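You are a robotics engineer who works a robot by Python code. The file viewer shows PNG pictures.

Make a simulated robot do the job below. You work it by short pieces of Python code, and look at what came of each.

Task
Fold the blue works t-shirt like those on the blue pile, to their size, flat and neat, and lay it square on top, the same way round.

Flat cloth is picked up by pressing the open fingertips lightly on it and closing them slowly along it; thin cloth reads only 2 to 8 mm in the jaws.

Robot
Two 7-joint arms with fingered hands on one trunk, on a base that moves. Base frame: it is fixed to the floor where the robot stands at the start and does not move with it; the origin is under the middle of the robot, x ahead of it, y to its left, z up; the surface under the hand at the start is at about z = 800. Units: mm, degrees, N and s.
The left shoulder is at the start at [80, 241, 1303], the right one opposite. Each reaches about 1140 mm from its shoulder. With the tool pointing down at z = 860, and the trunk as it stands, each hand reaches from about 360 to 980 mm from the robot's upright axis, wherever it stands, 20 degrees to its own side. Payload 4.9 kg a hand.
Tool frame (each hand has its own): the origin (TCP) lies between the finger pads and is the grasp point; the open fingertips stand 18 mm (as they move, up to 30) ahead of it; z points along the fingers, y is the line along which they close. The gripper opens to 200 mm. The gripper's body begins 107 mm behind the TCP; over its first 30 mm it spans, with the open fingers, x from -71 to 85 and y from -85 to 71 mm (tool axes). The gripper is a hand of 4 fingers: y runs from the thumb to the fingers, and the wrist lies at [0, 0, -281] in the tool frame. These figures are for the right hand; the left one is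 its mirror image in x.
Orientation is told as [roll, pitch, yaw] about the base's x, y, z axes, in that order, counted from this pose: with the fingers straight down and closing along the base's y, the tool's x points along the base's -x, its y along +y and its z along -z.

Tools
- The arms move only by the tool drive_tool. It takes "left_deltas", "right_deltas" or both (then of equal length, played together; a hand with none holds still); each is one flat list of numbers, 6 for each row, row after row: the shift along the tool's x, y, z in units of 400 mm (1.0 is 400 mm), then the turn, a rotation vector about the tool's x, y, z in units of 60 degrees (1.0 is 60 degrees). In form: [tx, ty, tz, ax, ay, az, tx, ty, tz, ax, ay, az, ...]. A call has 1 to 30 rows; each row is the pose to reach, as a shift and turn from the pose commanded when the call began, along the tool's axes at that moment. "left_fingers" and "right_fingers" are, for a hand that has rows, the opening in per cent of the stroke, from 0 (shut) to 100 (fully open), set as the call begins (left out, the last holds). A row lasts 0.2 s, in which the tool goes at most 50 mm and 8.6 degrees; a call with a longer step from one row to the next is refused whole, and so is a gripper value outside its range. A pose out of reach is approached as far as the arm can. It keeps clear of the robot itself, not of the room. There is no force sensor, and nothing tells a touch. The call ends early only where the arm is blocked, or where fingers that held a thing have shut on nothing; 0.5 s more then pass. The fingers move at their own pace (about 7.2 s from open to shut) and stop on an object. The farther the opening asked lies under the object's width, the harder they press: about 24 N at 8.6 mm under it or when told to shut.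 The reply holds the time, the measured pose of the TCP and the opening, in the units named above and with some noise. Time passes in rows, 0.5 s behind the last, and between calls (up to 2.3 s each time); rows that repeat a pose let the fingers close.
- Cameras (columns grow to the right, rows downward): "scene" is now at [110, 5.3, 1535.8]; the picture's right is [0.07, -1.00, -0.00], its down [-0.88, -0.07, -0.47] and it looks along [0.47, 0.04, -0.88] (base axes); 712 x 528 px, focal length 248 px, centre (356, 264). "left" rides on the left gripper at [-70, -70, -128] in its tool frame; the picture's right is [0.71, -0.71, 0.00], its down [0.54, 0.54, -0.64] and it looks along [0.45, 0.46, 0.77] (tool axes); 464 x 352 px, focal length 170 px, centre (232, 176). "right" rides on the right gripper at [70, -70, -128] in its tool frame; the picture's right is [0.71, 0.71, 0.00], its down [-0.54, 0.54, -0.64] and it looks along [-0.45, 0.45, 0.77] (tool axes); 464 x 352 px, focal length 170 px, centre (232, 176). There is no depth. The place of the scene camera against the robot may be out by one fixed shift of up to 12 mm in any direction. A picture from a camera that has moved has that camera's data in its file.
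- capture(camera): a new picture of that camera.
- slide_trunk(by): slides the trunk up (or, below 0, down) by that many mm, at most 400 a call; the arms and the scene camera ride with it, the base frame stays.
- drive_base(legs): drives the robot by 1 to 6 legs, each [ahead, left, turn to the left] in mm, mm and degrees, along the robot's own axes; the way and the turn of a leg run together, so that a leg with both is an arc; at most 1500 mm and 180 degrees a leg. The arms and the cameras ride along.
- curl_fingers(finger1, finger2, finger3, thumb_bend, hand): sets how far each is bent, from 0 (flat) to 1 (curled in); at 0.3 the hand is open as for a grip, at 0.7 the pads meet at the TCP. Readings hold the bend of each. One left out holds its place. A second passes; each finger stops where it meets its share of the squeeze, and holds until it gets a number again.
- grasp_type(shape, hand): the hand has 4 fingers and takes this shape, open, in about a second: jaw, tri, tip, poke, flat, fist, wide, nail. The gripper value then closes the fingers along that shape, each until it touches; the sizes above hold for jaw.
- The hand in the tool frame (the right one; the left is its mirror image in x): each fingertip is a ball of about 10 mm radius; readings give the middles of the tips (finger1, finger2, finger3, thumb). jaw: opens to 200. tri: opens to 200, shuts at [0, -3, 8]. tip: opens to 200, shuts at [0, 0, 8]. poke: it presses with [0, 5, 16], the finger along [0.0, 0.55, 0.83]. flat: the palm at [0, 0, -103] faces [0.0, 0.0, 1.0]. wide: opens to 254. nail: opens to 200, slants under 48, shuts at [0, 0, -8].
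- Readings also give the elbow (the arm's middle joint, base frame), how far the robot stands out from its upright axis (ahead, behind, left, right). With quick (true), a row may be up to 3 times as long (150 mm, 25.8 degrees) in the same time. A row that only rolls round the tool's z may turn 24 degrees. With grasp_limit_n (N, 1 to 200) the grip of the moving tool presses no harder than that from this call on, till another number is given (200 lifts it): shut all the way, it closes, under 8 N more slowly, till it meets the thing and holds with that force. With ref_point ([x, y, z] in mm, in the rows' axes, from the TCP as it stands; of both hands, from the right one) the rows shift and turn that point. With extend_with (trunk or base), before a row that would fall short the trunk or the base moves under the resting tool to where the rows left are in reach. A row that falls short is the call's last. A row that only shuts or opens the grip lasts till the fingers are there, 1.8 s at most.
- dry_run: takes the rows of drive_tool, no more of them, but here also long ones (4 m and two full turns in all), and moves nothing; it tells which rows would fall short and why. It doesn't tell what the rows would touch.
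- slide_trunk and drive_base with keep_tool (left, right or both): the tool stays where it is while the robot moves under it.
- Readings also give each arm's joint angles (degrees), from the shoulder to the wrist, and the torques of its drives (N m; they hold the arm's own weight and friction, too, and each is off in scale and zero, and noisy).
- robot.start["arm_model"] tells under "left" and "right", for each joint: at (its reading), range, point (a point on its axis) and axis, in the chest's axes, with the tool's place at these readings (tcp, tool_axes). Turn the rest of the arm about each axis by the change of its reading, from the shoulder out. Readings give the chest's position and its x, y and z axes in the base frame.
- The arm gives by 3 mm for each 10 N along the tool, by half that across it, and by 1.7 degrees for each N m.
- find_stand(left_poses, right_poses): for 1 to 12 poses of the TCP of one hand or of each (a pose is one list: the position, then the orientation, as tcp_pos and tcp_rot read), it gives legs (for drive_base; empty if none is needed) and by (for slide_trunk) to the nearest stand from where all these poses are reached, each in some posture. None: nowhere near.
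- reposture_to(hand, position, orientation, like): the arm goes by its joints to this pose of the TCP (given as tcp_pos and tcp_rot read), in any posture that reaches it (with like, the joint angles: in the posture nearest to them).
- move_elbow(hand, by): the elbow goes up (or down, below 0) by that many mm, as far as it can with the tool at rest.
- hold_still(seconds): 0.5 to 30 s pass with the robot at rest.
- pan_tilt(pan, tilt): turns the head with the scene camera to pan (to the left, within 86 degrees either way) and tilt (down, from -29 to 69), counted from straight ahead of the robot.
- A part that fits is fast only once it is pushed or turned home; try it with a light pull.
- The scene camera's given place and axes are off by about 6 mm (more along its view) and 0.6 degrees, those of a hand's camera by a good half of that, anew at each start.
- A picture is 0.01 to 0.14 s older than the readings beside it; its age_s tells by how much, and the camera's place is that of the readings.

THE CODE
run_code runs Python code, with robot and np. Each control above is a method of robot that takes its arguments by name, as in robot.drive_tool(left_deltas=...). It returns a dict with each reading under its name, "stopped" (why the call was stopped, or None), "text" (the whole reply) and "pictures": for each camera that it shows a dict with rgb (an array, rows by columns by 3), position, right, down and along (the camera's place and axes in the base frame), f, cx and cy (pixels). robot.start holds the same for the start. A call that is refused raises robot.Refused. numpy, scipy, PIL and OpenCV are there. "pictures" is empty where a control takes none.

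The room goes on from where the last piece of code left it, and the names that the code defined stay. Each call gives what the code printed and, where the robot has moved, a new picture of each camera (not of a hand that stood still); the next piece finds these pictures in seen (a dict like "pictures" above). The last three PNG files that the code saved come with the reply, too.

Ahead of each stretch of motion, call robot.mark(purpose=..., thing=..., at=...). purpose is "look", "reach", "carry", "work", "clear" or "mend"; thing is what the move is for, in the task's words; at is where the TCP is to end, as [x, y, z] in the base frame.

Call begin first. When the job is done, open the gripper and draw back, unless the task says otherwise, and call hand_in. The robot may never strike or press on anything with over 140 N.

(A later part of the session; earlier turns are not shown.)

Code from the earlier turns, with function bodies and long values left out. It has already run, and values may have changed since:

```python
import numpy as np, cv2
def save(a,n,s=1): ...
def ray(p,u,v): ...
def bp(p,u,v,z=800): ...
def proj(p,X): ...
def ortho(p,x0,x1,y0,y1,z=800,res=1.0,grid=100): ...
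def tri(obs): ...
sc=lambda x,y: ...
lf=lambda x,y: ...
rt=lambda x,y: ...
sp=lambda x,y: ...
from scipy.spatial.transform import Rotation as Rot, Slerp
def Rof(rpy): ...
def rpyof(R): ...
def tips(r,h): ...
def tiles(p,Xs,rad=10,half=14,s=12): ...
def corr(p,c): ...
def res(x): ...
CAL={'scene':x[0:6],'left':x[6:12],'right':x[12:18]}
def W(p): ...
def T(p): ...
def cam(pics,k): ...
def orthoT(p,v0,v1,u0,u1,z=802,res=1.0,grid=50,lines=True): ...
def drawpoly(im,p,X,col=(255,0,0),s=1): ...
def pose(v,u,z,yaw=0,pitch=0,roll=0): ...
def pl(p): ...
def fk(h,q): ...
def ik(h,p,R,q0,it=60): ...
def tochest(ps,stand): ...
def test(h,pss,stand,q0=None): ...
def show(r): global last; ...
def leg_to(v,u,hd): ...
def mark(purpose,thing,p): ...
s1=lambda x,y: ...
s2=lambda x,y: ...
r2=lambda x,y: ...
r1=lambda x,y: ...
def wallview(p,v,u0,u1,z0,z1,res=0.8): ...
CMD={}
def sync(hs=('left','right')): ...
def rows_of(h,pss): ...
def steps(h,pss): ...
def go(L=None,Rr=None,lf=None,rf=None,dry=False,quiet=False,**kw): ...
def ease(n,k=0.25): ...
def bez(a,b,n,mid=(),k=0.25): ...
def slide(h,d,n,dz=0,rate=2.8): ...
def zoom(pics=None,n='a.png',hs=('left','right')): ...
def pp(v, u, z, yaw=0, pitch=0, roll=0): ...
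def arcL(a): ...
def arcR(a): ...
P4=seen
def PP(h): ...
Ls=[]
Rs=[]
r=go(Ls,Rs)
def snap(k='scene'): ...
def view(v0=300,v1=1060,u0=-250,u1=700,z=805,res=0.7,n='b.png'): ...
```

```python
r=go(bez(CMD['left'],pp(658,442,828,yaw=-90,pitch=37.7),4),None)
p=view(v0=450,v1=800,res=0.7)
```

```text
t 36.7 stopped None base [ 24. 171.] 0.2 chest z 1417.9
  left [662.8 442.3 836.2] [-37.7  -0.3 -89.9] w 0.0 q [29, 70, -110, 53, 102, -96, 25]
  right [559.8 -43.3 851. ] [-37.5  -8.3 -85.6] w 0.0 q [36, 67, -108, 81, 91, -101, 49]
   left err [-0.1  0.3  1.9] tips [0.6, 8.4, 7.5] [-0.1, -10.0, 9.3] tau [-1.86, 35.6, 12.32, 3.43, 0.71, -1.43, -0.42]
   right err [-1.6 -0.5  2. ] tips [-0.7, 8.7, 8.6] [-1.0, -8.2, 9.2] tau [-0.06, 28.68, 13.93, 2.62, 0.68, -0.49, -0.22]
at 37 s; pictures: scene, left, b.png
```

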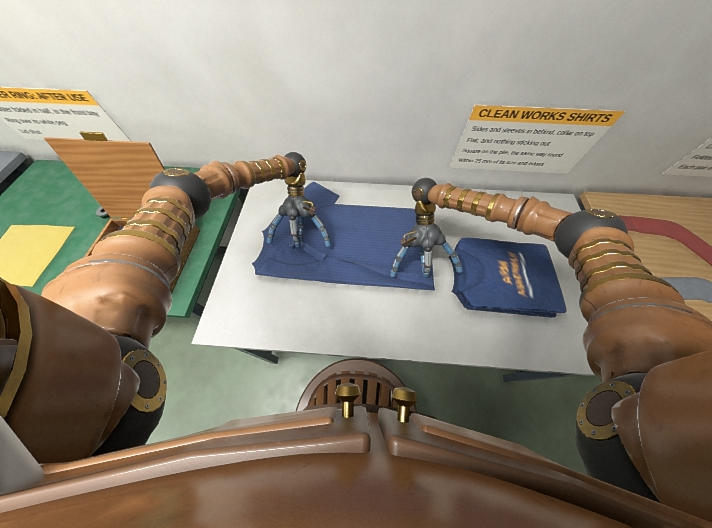

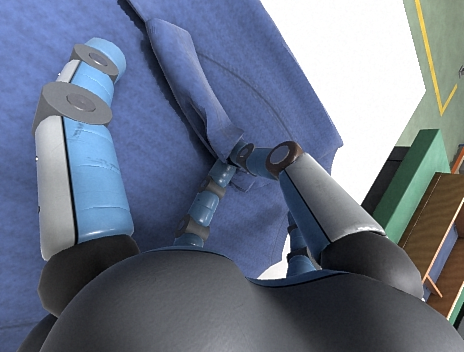

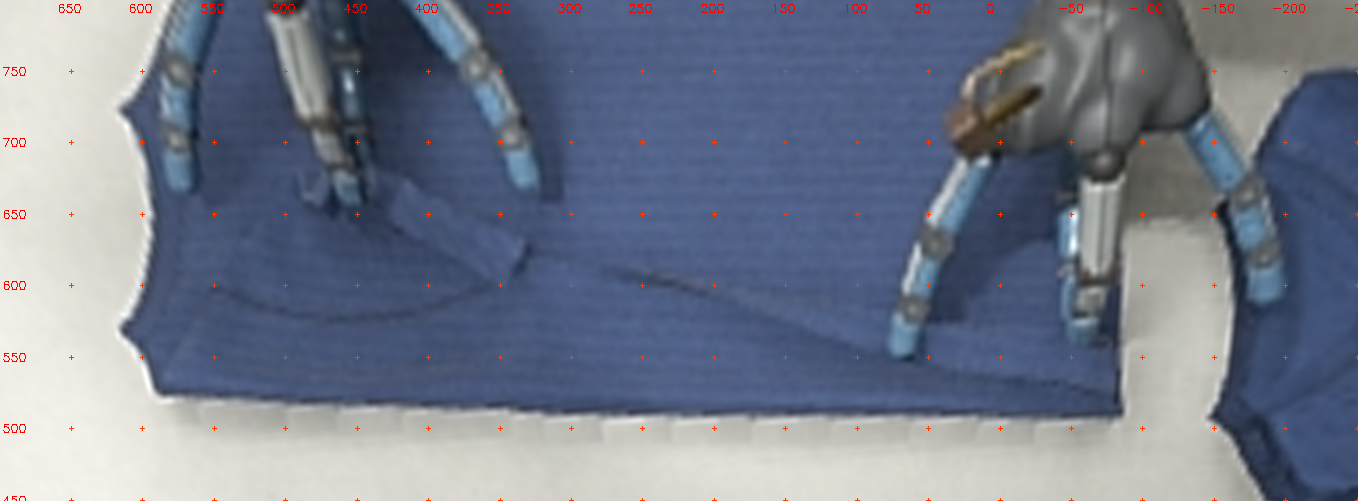

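```python
mark('clear','near flap of the blue t-shirt',[740,440,900])
L=[CMD['left']]*4+bez(CMD['left'],pp(750,440,900,yaw=-90,pitch=15),9,[(715,442,845)])
Rr=[CMD['right']]*4+bez(CMD['right'],pp(660,-42,900,yaw=-90,pitch=15),9,[(615,-44,865)])
r=go(L,Rr,lf=40,rf=36)
p=view(v0=450,v1=800,res=0.7)
```

```text
t 41.4 stopped None base [ 24. 171.] 0.2 chest z 1418.8
  left [751.7 439.8 909.9] [-14.8   0.1 -90. ] w 40.1 q [36, 79, -107, 71, 94, -83, 35]
  right [660.9 -42.1 909.5] [-14.9   0.  -90. ] w 36.7 q [43, 72, -101, 90, 83, -89, 50]
   left err [-0.3 -0.2  2.2] tips [0.3, 29.3, 6.9] [-0.5, -30.4, 7.7] tau [-0.85, 35.95, 15.51, 4.02, 0.4, -0.81, -0.54]
   right err [-1.1 -0.1  1.8] tips [0.4, 27.6, 8.5] [-0.5, -27.5, 8.4] tau [0.57, 28.66, 15.65, 2.2, 0.53, -0.29, 0.03]
at 41 s; pictures: scene, right, left, b.png
```

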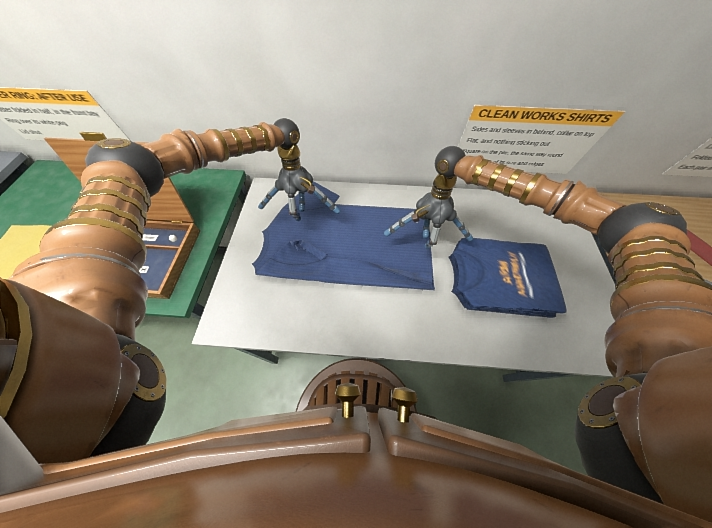

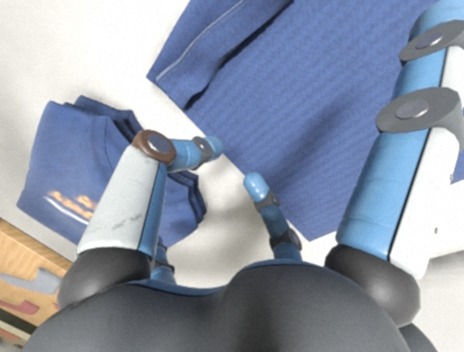

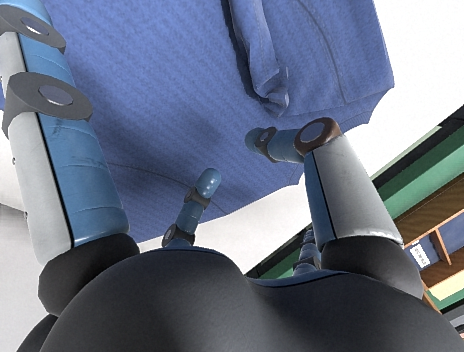

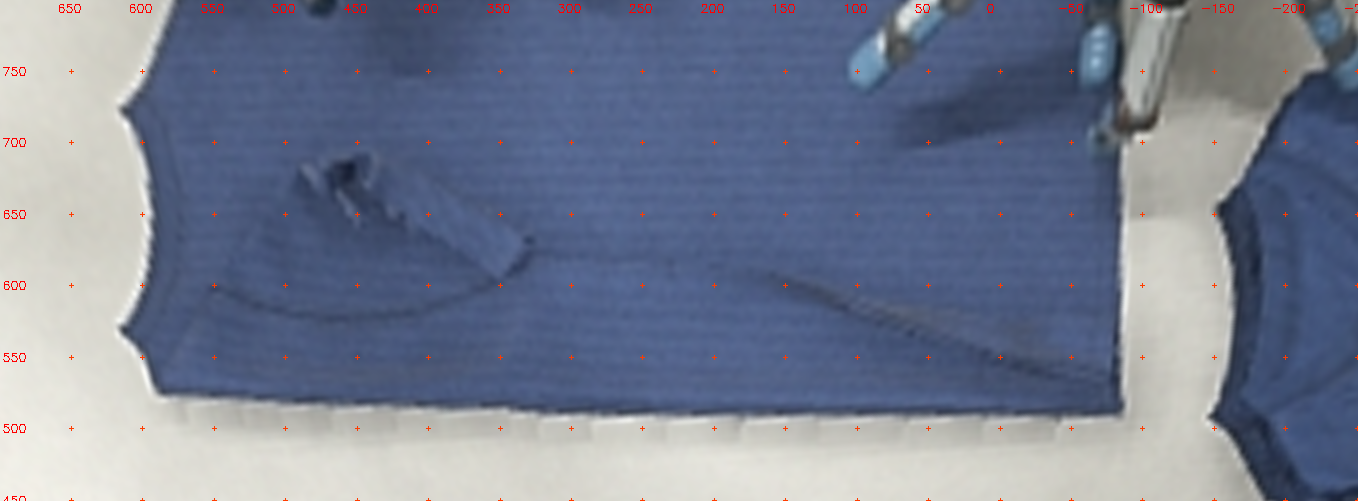

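```python
P5=seen
save(P5['left']['rgb'][0:170,190:410],'a.png',6)
save(P5['right']['rgb'][0:150,110:330],'b.png',6)
save(np.hstack([orthoT(cam(P5,'left'),480,760,280,620,z=808,res=0.45),orthoT(cam(P5,'right'),480,760,-120,200,z=808,res=0.45)]),'c.png')
```

```text
at 41 s; pictures: a.png, b.png, c.png
```

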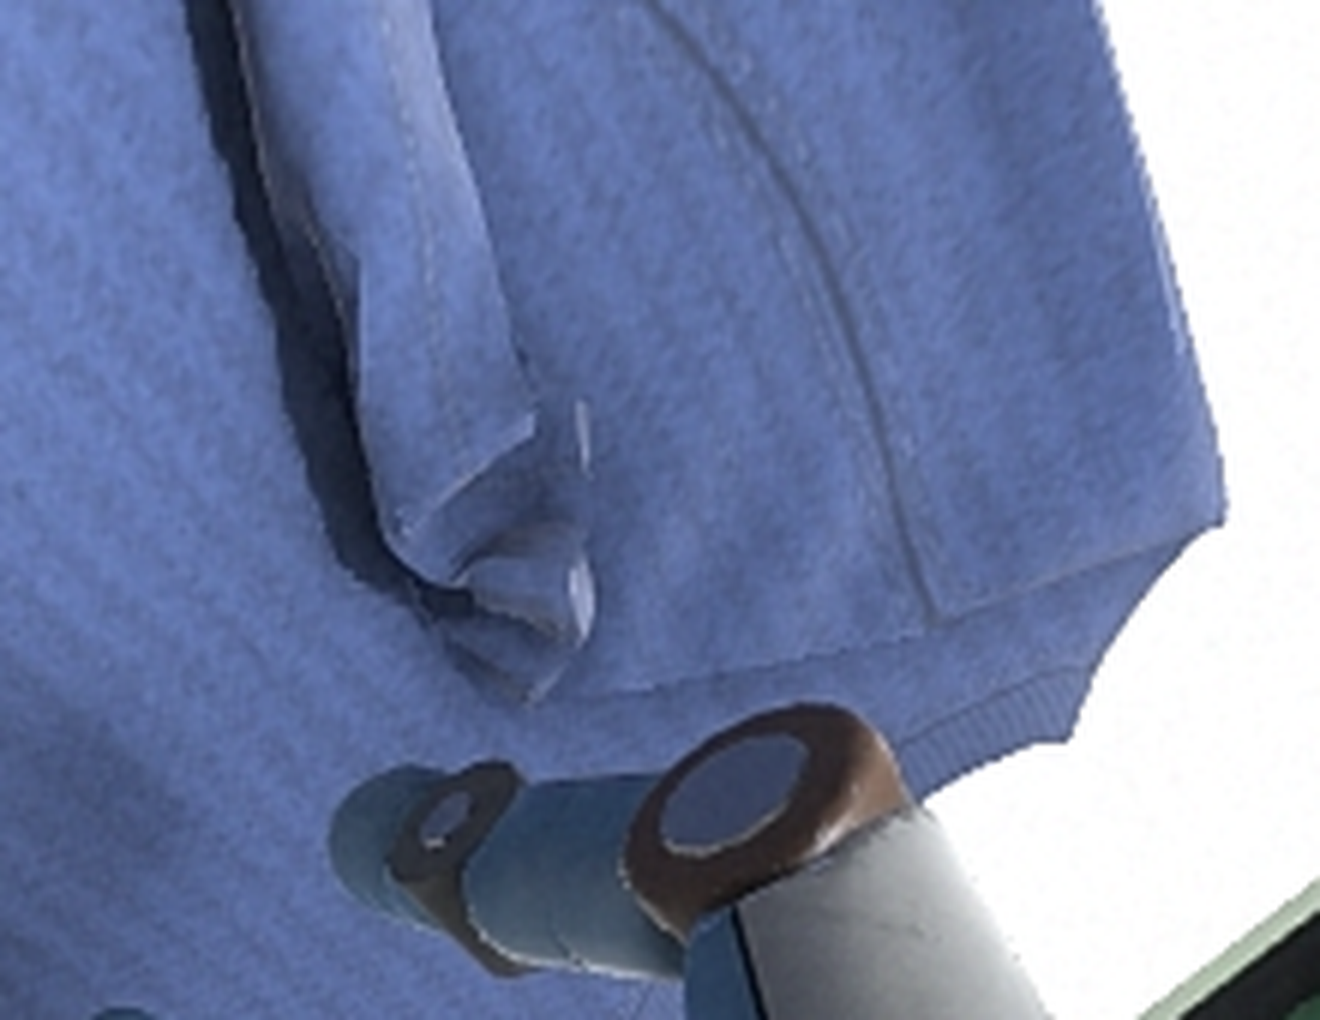

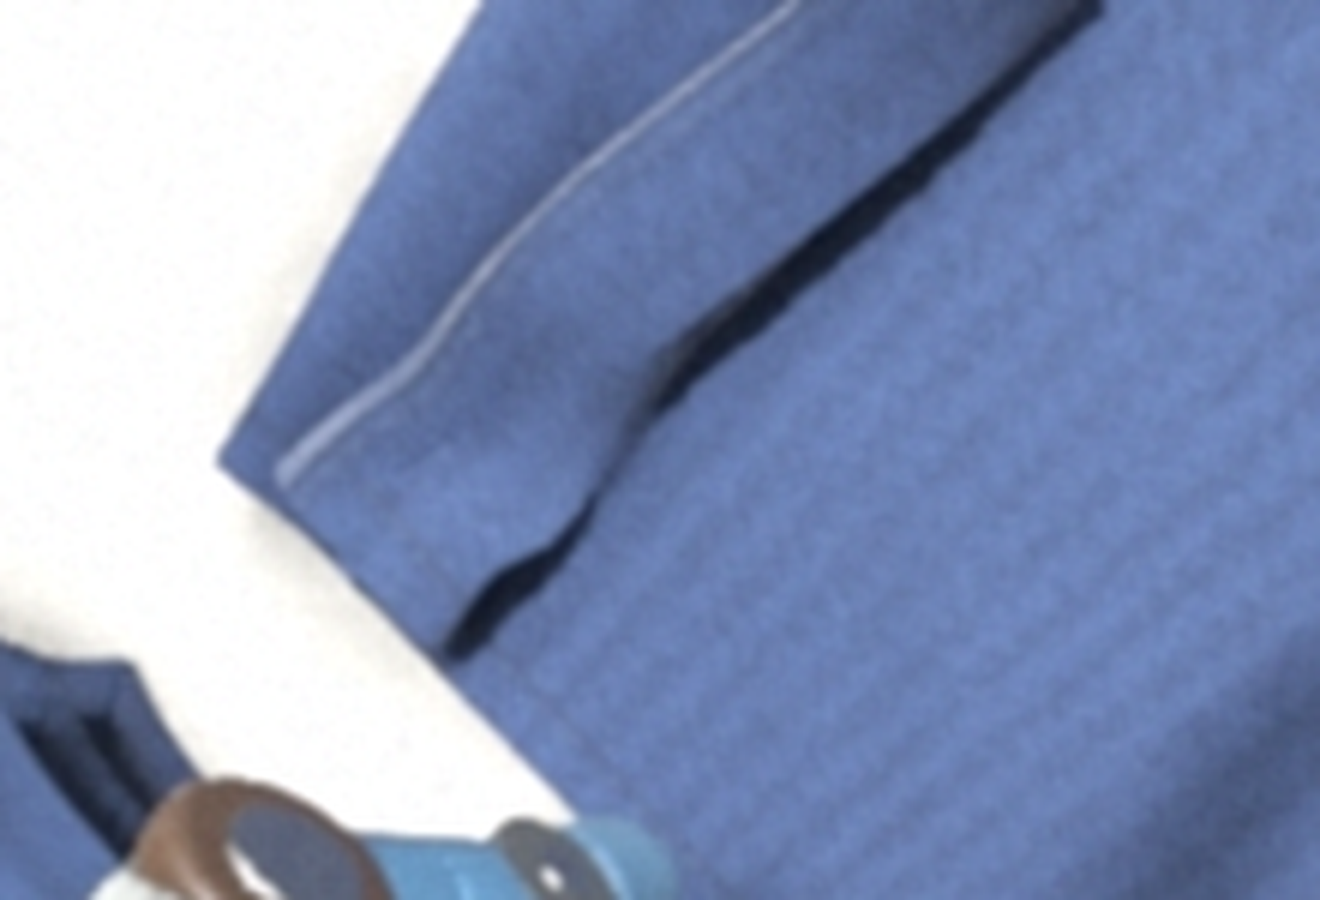

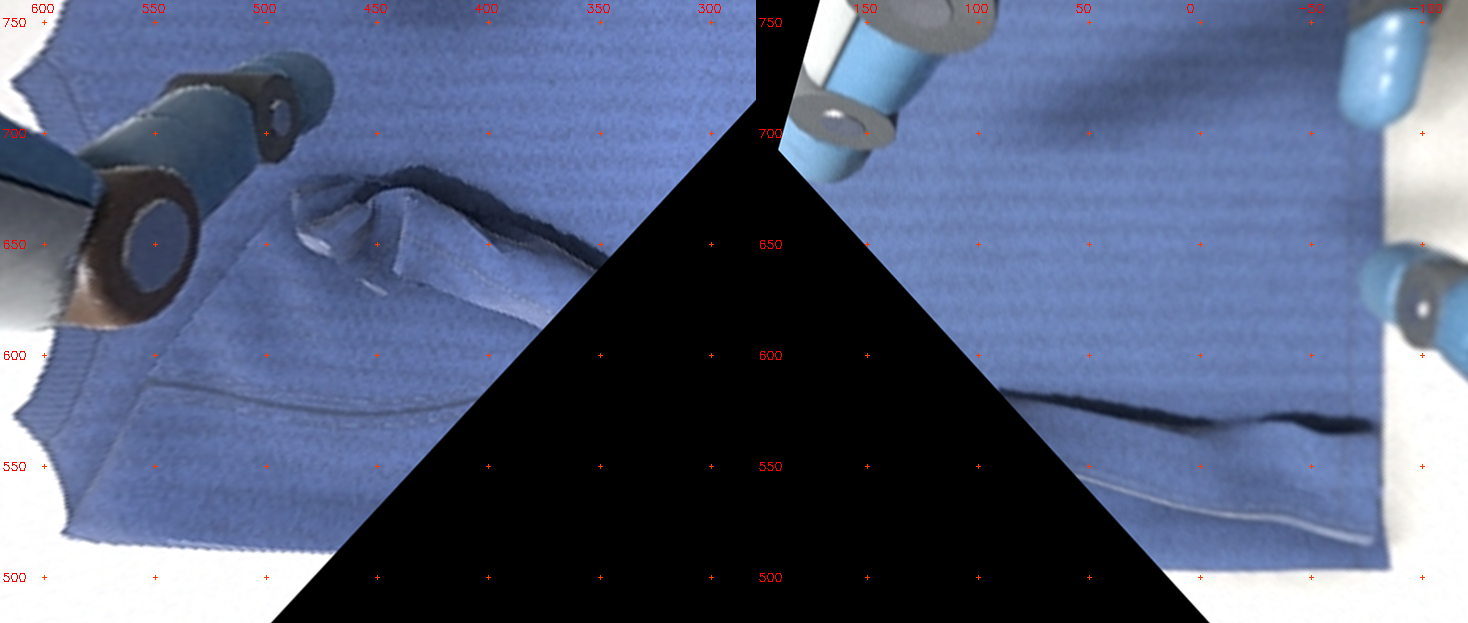

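```python
CMD['left']=(CMD['left'][0]+W([-0.5,0,1.8]),CMD['left'][1]);CMD['right']=(CMD['right'][0]+W([-1.3,-0.2,1.9]),CMD['right'][1])
mark('mend','turned-back edges of the near flap',[615,415,850])
L=bez(CMD['left'],pp(612,415,842,yaw=-14),13,[(640,420,900)])
Rr=bez(CMD['right'],pp(528,-28,842,yaw=-10.5),13,[(540,-30,910)])
r=go(L,Rr,lf=60,rf=50)
P6=r['pictures']
save(P6['left']['rgb'][40:280,90:370],'a.png',5)
save(P6['right']['rgb'][40:280,90:370],'b.png',5)
```

```text
t 44.5 stopped None base [ 24. 171.] 0.2 chest z 1418.3
  left [611.5 414.5 850.2] [ -0.1  -0.3 -13.8] w 59.1 q [54, 75, -116, 108, 66, -71, 137]
  right [527.5 -27.8 849.4] [  0.3  -0.1 -10.5] w 50.4 q [53, 75, -122, 119, 60, -71, -4]
   left err [-0.5 -0.5  0.2] tips [-0.6, 39.7, 7.9] [0.7, -39.8, 8.4] tau [-1.91, 27.73, 16.31, 7.25, 0.09, -0.13, -0.45]
   right err [-0.5  0.2 -0.6] tips [0.5, 34.7, 7.8] [-0.5, -34.9, 8.5] tau [1.77, 22.43, 13.9, 4.42, 0.06, 0.0, -0.08]
Traceback (most recent call last):
  File "code26", line 8, in <module>
    save(P6['left']['rgb'][40:280,90:370],'a.png',5)
         ~~^^^^^^^^
KeyError: 'left'
at 44 s; pictures: scene, right, left
```

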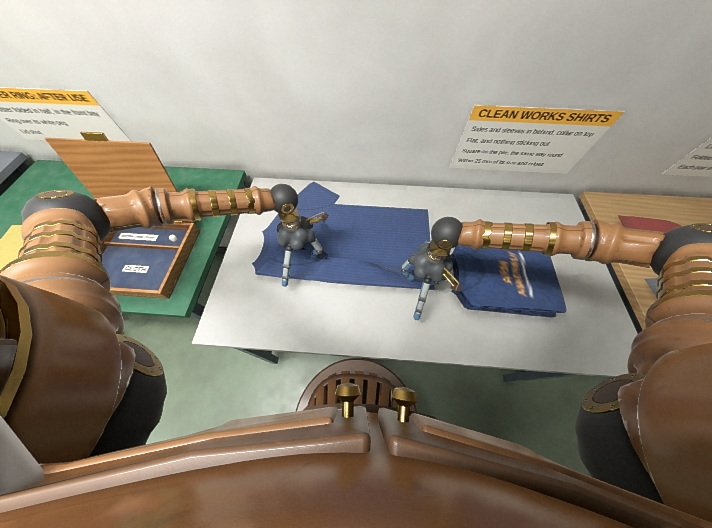

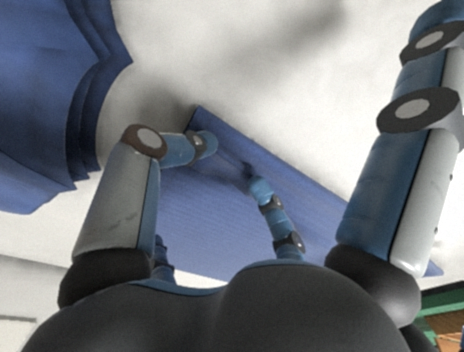

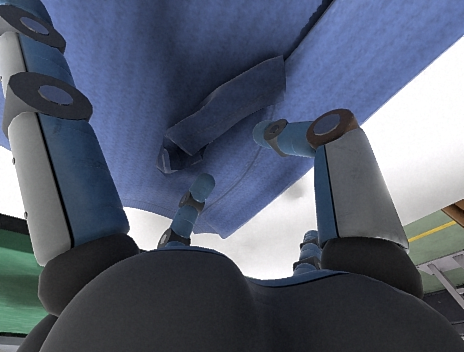

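```python
P6=seen
save(np.clip(P6['left']['rgb'][30:230,130:330]*1.5,0,255),'a.png',7)
save(P6['right']['rgb'][70:270,130:380],'b.png',5)
```

```text
at 44 s; pictures: a.png, b.png
```

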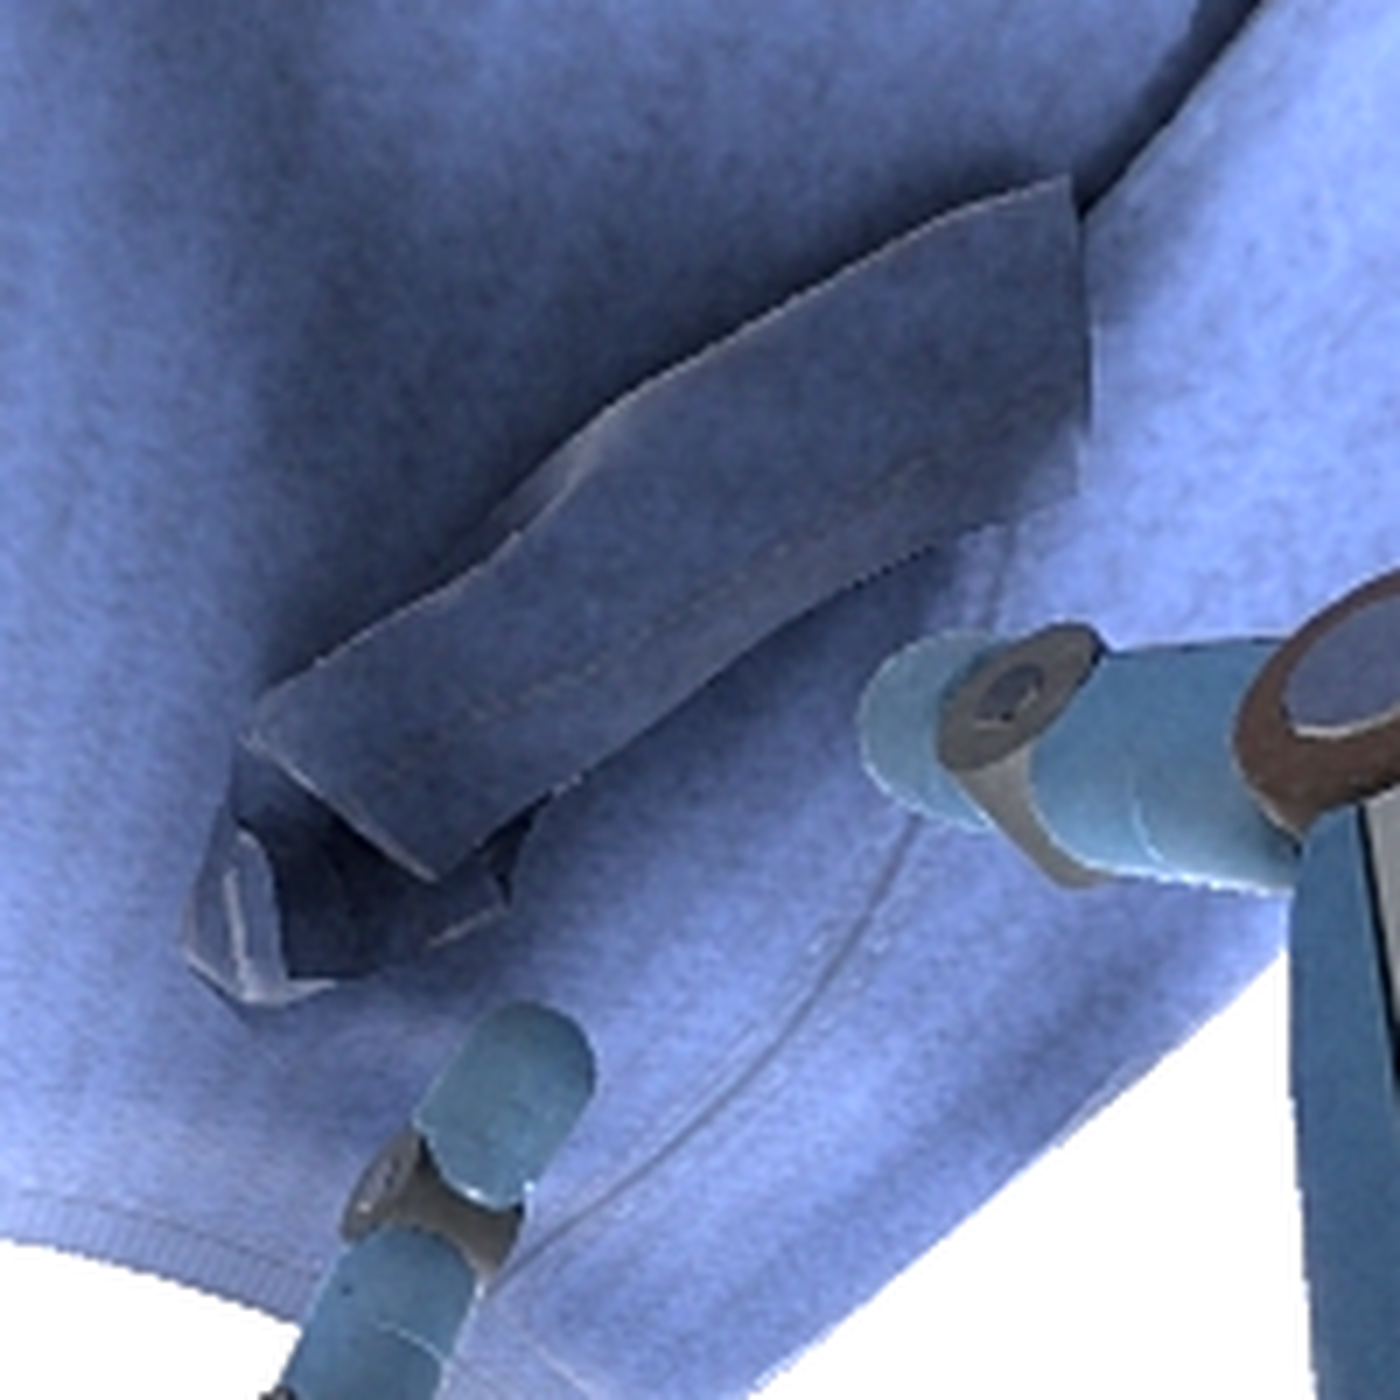

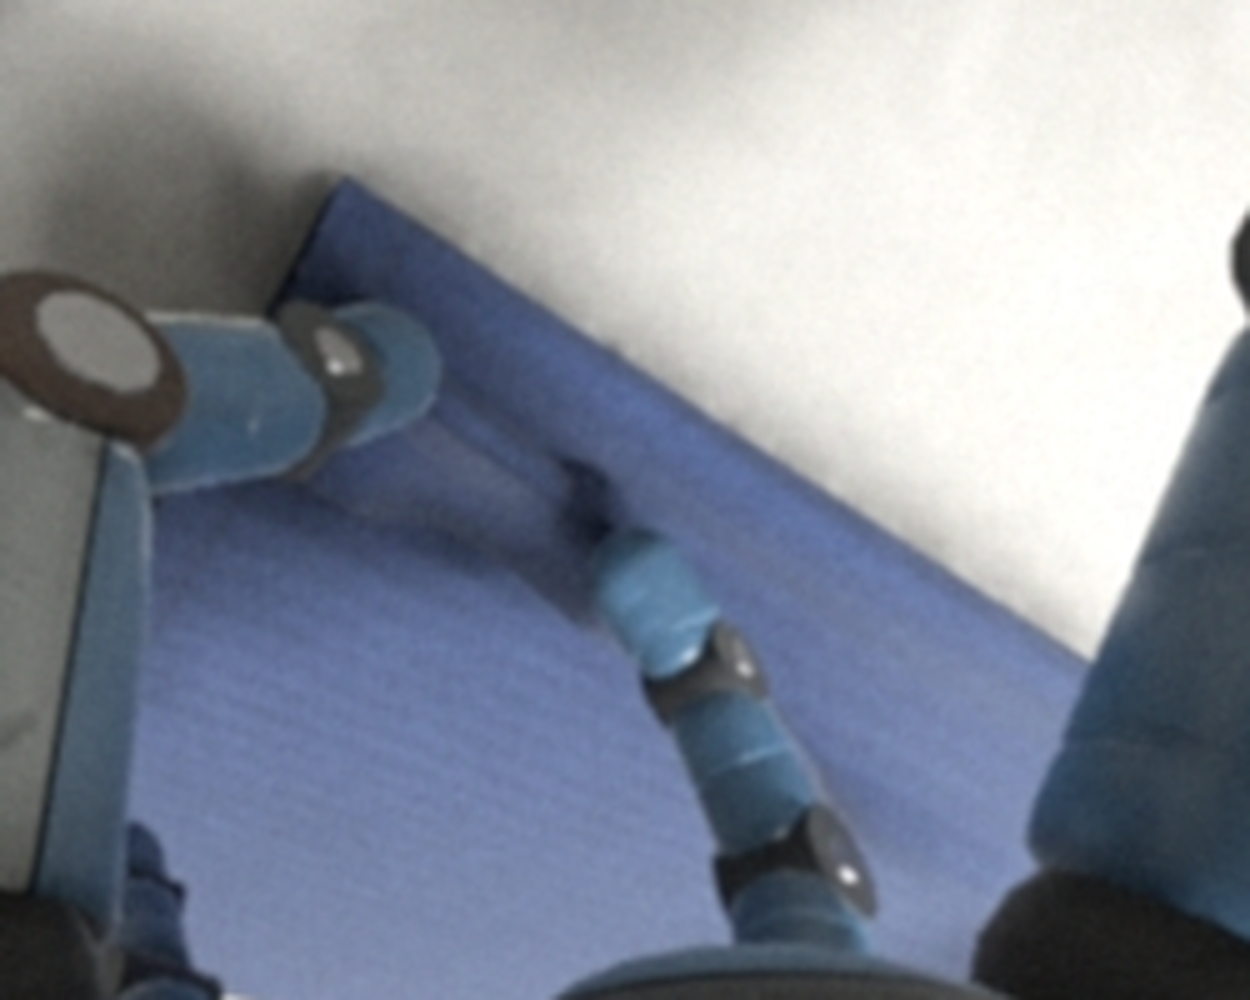

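```python
a5=lambda x,y:(cam(P5,'left'),190+x/6,y/6)
a6=lambda x,y:(cam(P6,'left'),130+x/7,30+y/7)
for k,o in {'crease free':[a5(535,420),a6(435,880)],'crease apex':[a5(395,535),a6(250,735)],'bright':[a5(583,435),a6(468,922)],'loop':[a5(583,600),a6(270,1000)],'left end':[a5(528,700),a6(185,950)],'seam end':[a5(935,615),a6(490,1290)]}.items():
    X,e=tri(o);print(k,T(X).round(1),e)
for z in (810,820):print([T(bp(*a6(*xy),z)).round() for xy in [(1080,490),(1070,180),(760,640),(600,420)]])
```

```text
crease free [646.5 433.3 836.2] [array([-0.2,  0.1]), array([0.1, 0.2])]
crease apex [676.9 430.2 828. ] [array([ 0., -0.]), array([-0., -0.])]
bright [637.7 445.6 825.8] [array([-0.5,  0.2]), array([0.2, 0.4])]
loop [659.5 465.1 838.6] [array([-0.4,  0.1]), array([0.2, 0.4])]
left end [675.4 482.9 816.1] [array([-0.1,  0. ]), array([0. , 0.1])]
seam end [589.1 549.9 809.8] [array([-0.6,  0.2]), array([0.3, 0.4])]
[array([594., 348., 810.]), array([619., 323., 810.]), array([620., 388., 810.]), array([653., 374., 810.])]
[array([598., 348., 820.]), array([621., 324., 820.]), array([622., 385., 820.]), array([654., 372., 820.])]
at 44 s; pictures: none, as the robot has not moved
```

```python
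def line(a,b,n):
    sl=Slerp([0,1],Rot.from_matrix([a[1],b[1]]));return [(a[0]+(b[0]-a[0])*t,sl(t).as_matrix()) for t in (np.arange(n)+1)/n]
l0=pp(600,416,817.5,yaw=-14);r0=pp(530,-28,818,yaw=-10.5)
L=bez(CMD['left'],l0,4)+line(l0,pp(665,406,817.5,yaw=-14),6)
Rr=bez(CMD['right'],r0,4)+line(r0,pp(575,-28,818,yaw=-10.5),6)
r=go(L,Rr)
def hands(n='a.png',gain=1.0,box=(30,270,90,380),s=2.6):
    ps={h:snap(h) for h in ('left','right')}
    save(np.clip(np.hstack([ps[h]['rgb'][box[0]:box[1],box[2]:box[3]] for h in ps])*gain,0,255),n,s);return ps
hands(gain=1.2);p=view(v0=450,v1=1050,res=0.7)
```

```text
t 47.0 stopped None base [ 24. 171.] 0.2 chest z 1418.0
  left [664.7 405.3 825.3] [ -0.1   0.  -14. ] w 59.2 q [48, 73, -114, 96, 69, -69, 132]
  right [575.  -27.4 826.2] [  0.2   0.  -10.5] w 49.0 q [50, 74, -120, 110, 63, -69, -9]
   left err [-0.3 -0.7 -0.2] tips [-0.6, 39.7, 7.9] [0.7, -39.8, 8.4] tau [-1.14, 28.84, 15.27, 7.06, -0.11, -0.04, -0.48]
   right err [-0.   0.6  0.2] tips [0.5, 34.7, 7.8] [0.0, -34.8, 9.1] tau [1.13, 24.27, 13.77, 3.61, -0.11, 0.1, -0.01]
at 47 s; pictures: scene, right, left, a.png, b.png
```

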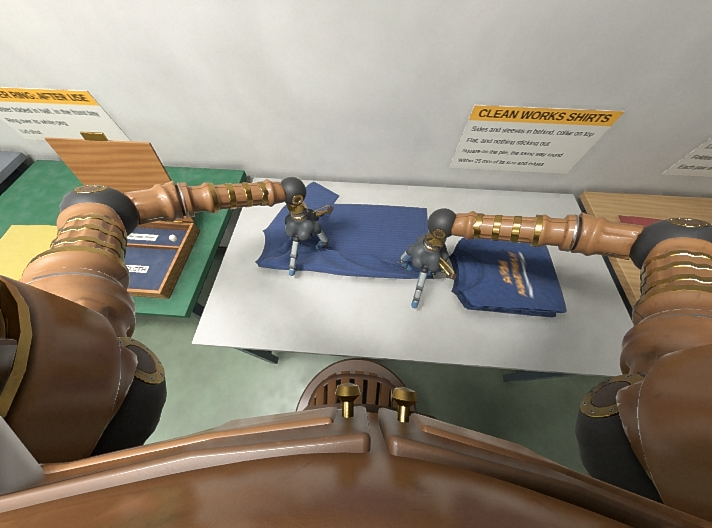

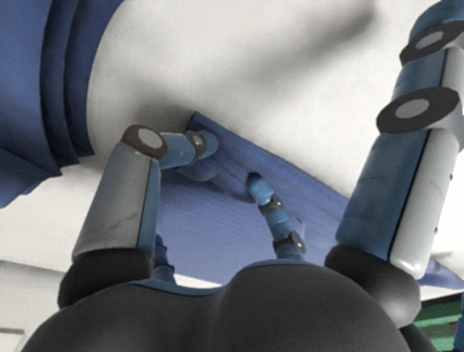

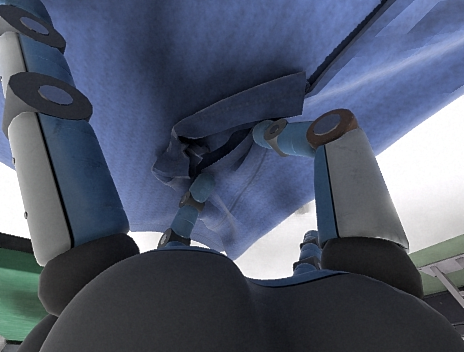

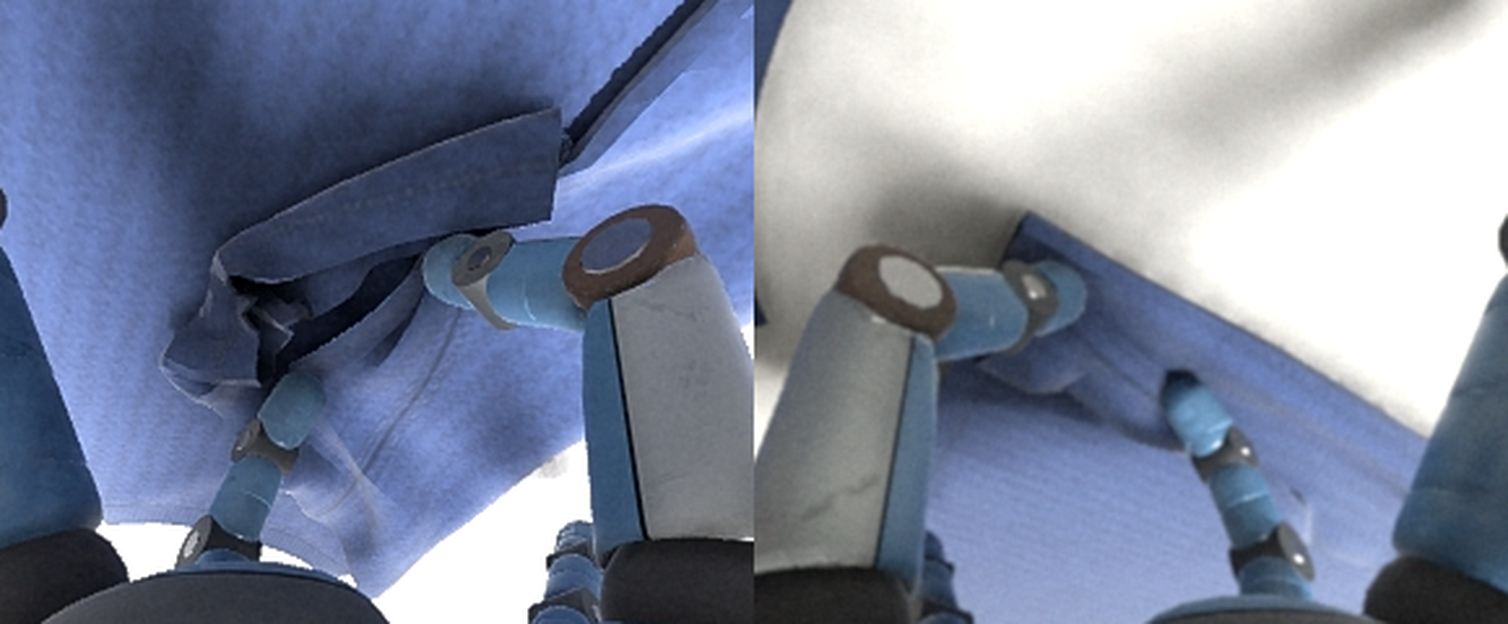

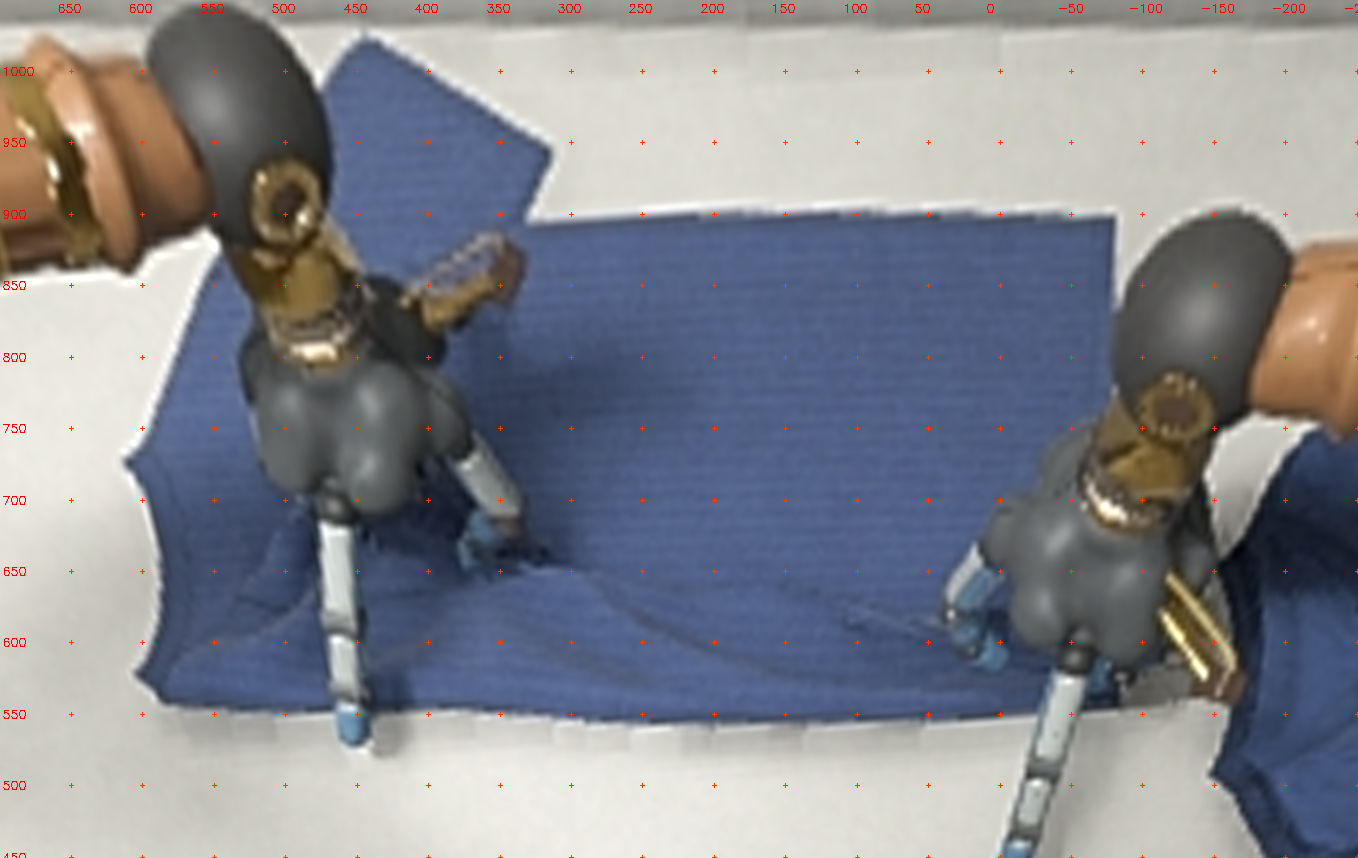

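```python
mark('mend','draw the shifted near edge of the t-shirt back',[600,416,825])
r=go(bez(CMD['left'],l0,8),bez(CMD['right'],r0,8))
hands(gain=1.2);p=view(v0=450,v1=1050,res=0.7)
```

```text
t 49.1 stopped None base [ 24. 171.] 0.2 chest z 1417.7
  left [599.8 415.5 825.4] [ -0.1  -0.2 -14. ] w 59.2 q [54, 73, -118, 107, 64, -70, 138]
  right [529.5 -27.8 825.9] [  0.3  -0.1 -10.6] w 51.1 q [53, 74, -123, 117, 58, -70, -5]
   left err [-0.2 -0.5 -0.1] tips [-0.6, 39.7, 7.9] [0.7, -39.8, 8.4] tau [-1.18, 26.37, 15.87, 8.33, 0.05, -0.33, -0.35]
   right err [-0.5  0.2 -0.1] tips [0.5, 34.7, 7.8] [-0.1, -35.4, 8.5] tau [0.38, 22.83, 12.86, 4.15, 0.08, -0.02, -0.1]
at 49 s; pictures: scene, right, left, a.png, b.png
```

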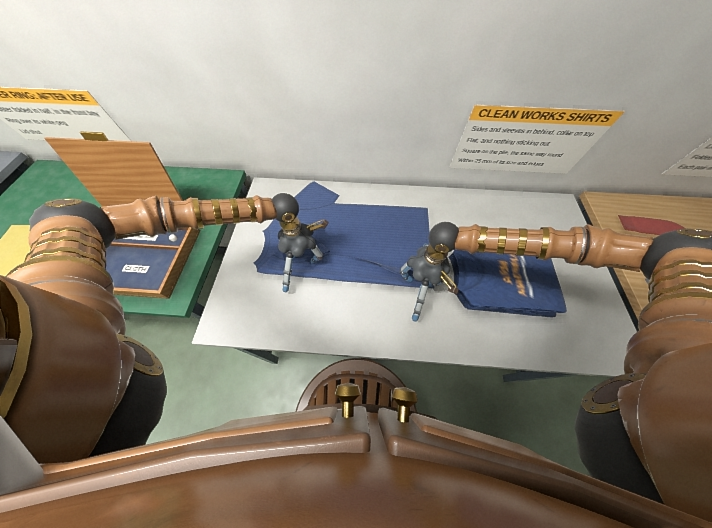

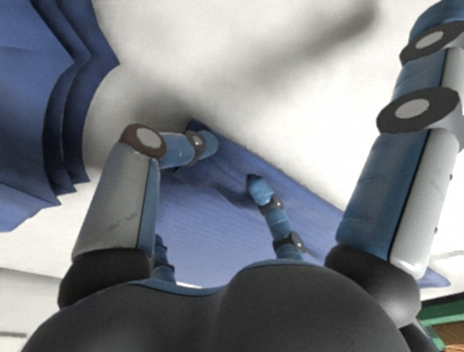

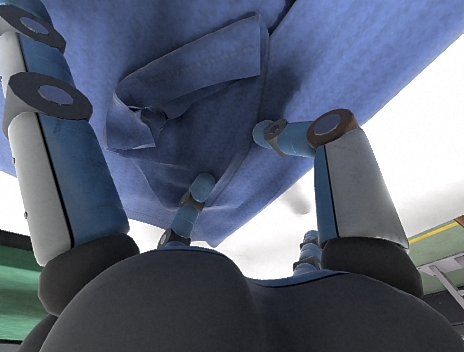

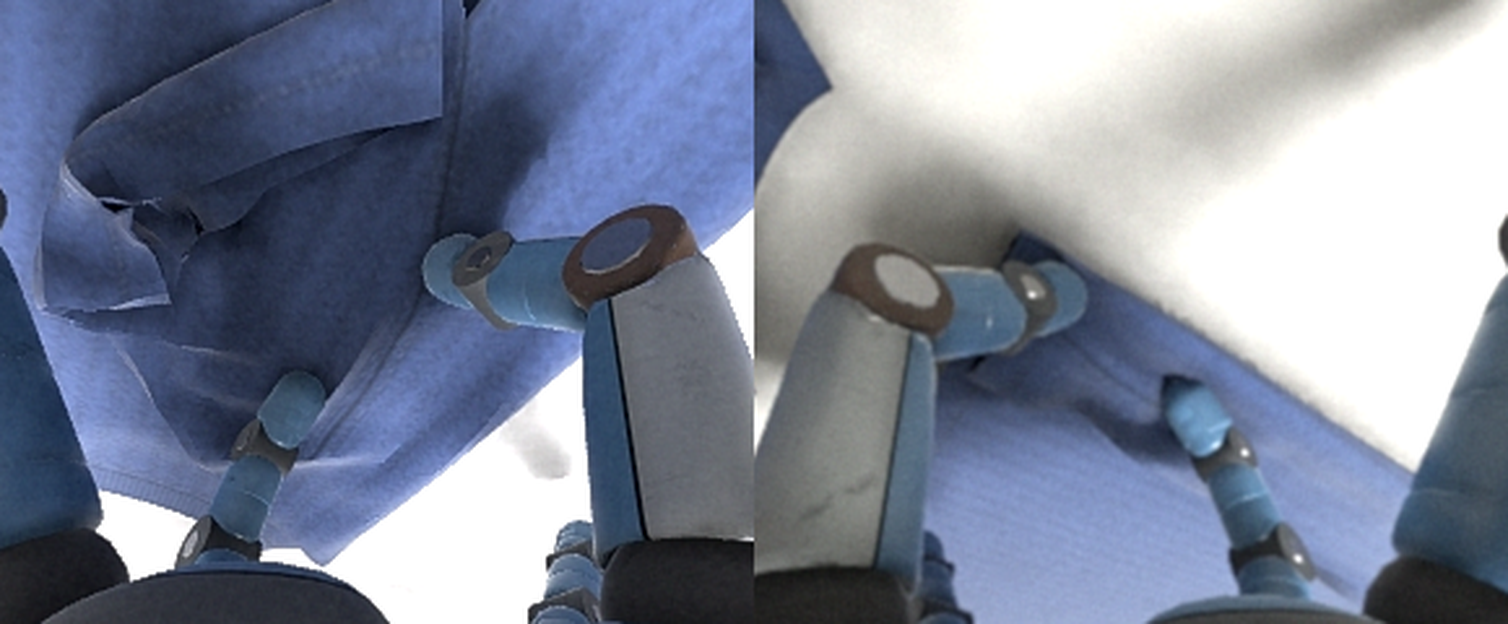

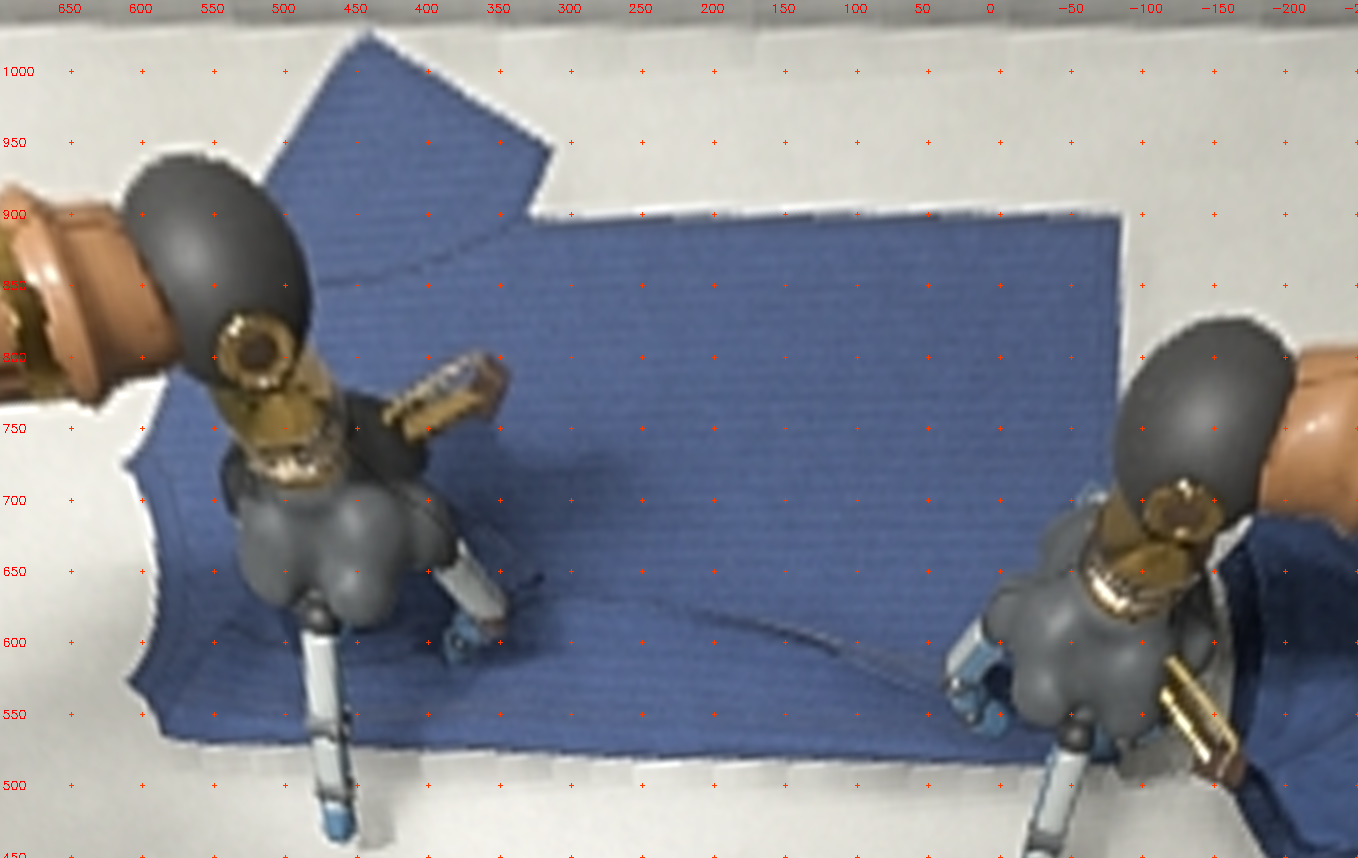

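```python
P7={k:snap(k) for k in ('left','scene')}
ims=np.mean([snap('left')['rgb'].astype(float) for _ in range(6)],0)
save(np.clip(ims[0:220,80:300]*1.7,0,255),'a.png',6)
save(np.clip(ims[70:170,90:200]*2.2,0,255),'b.png',11)
```

```text
at 49 s; pictures: a.png, b.png
```

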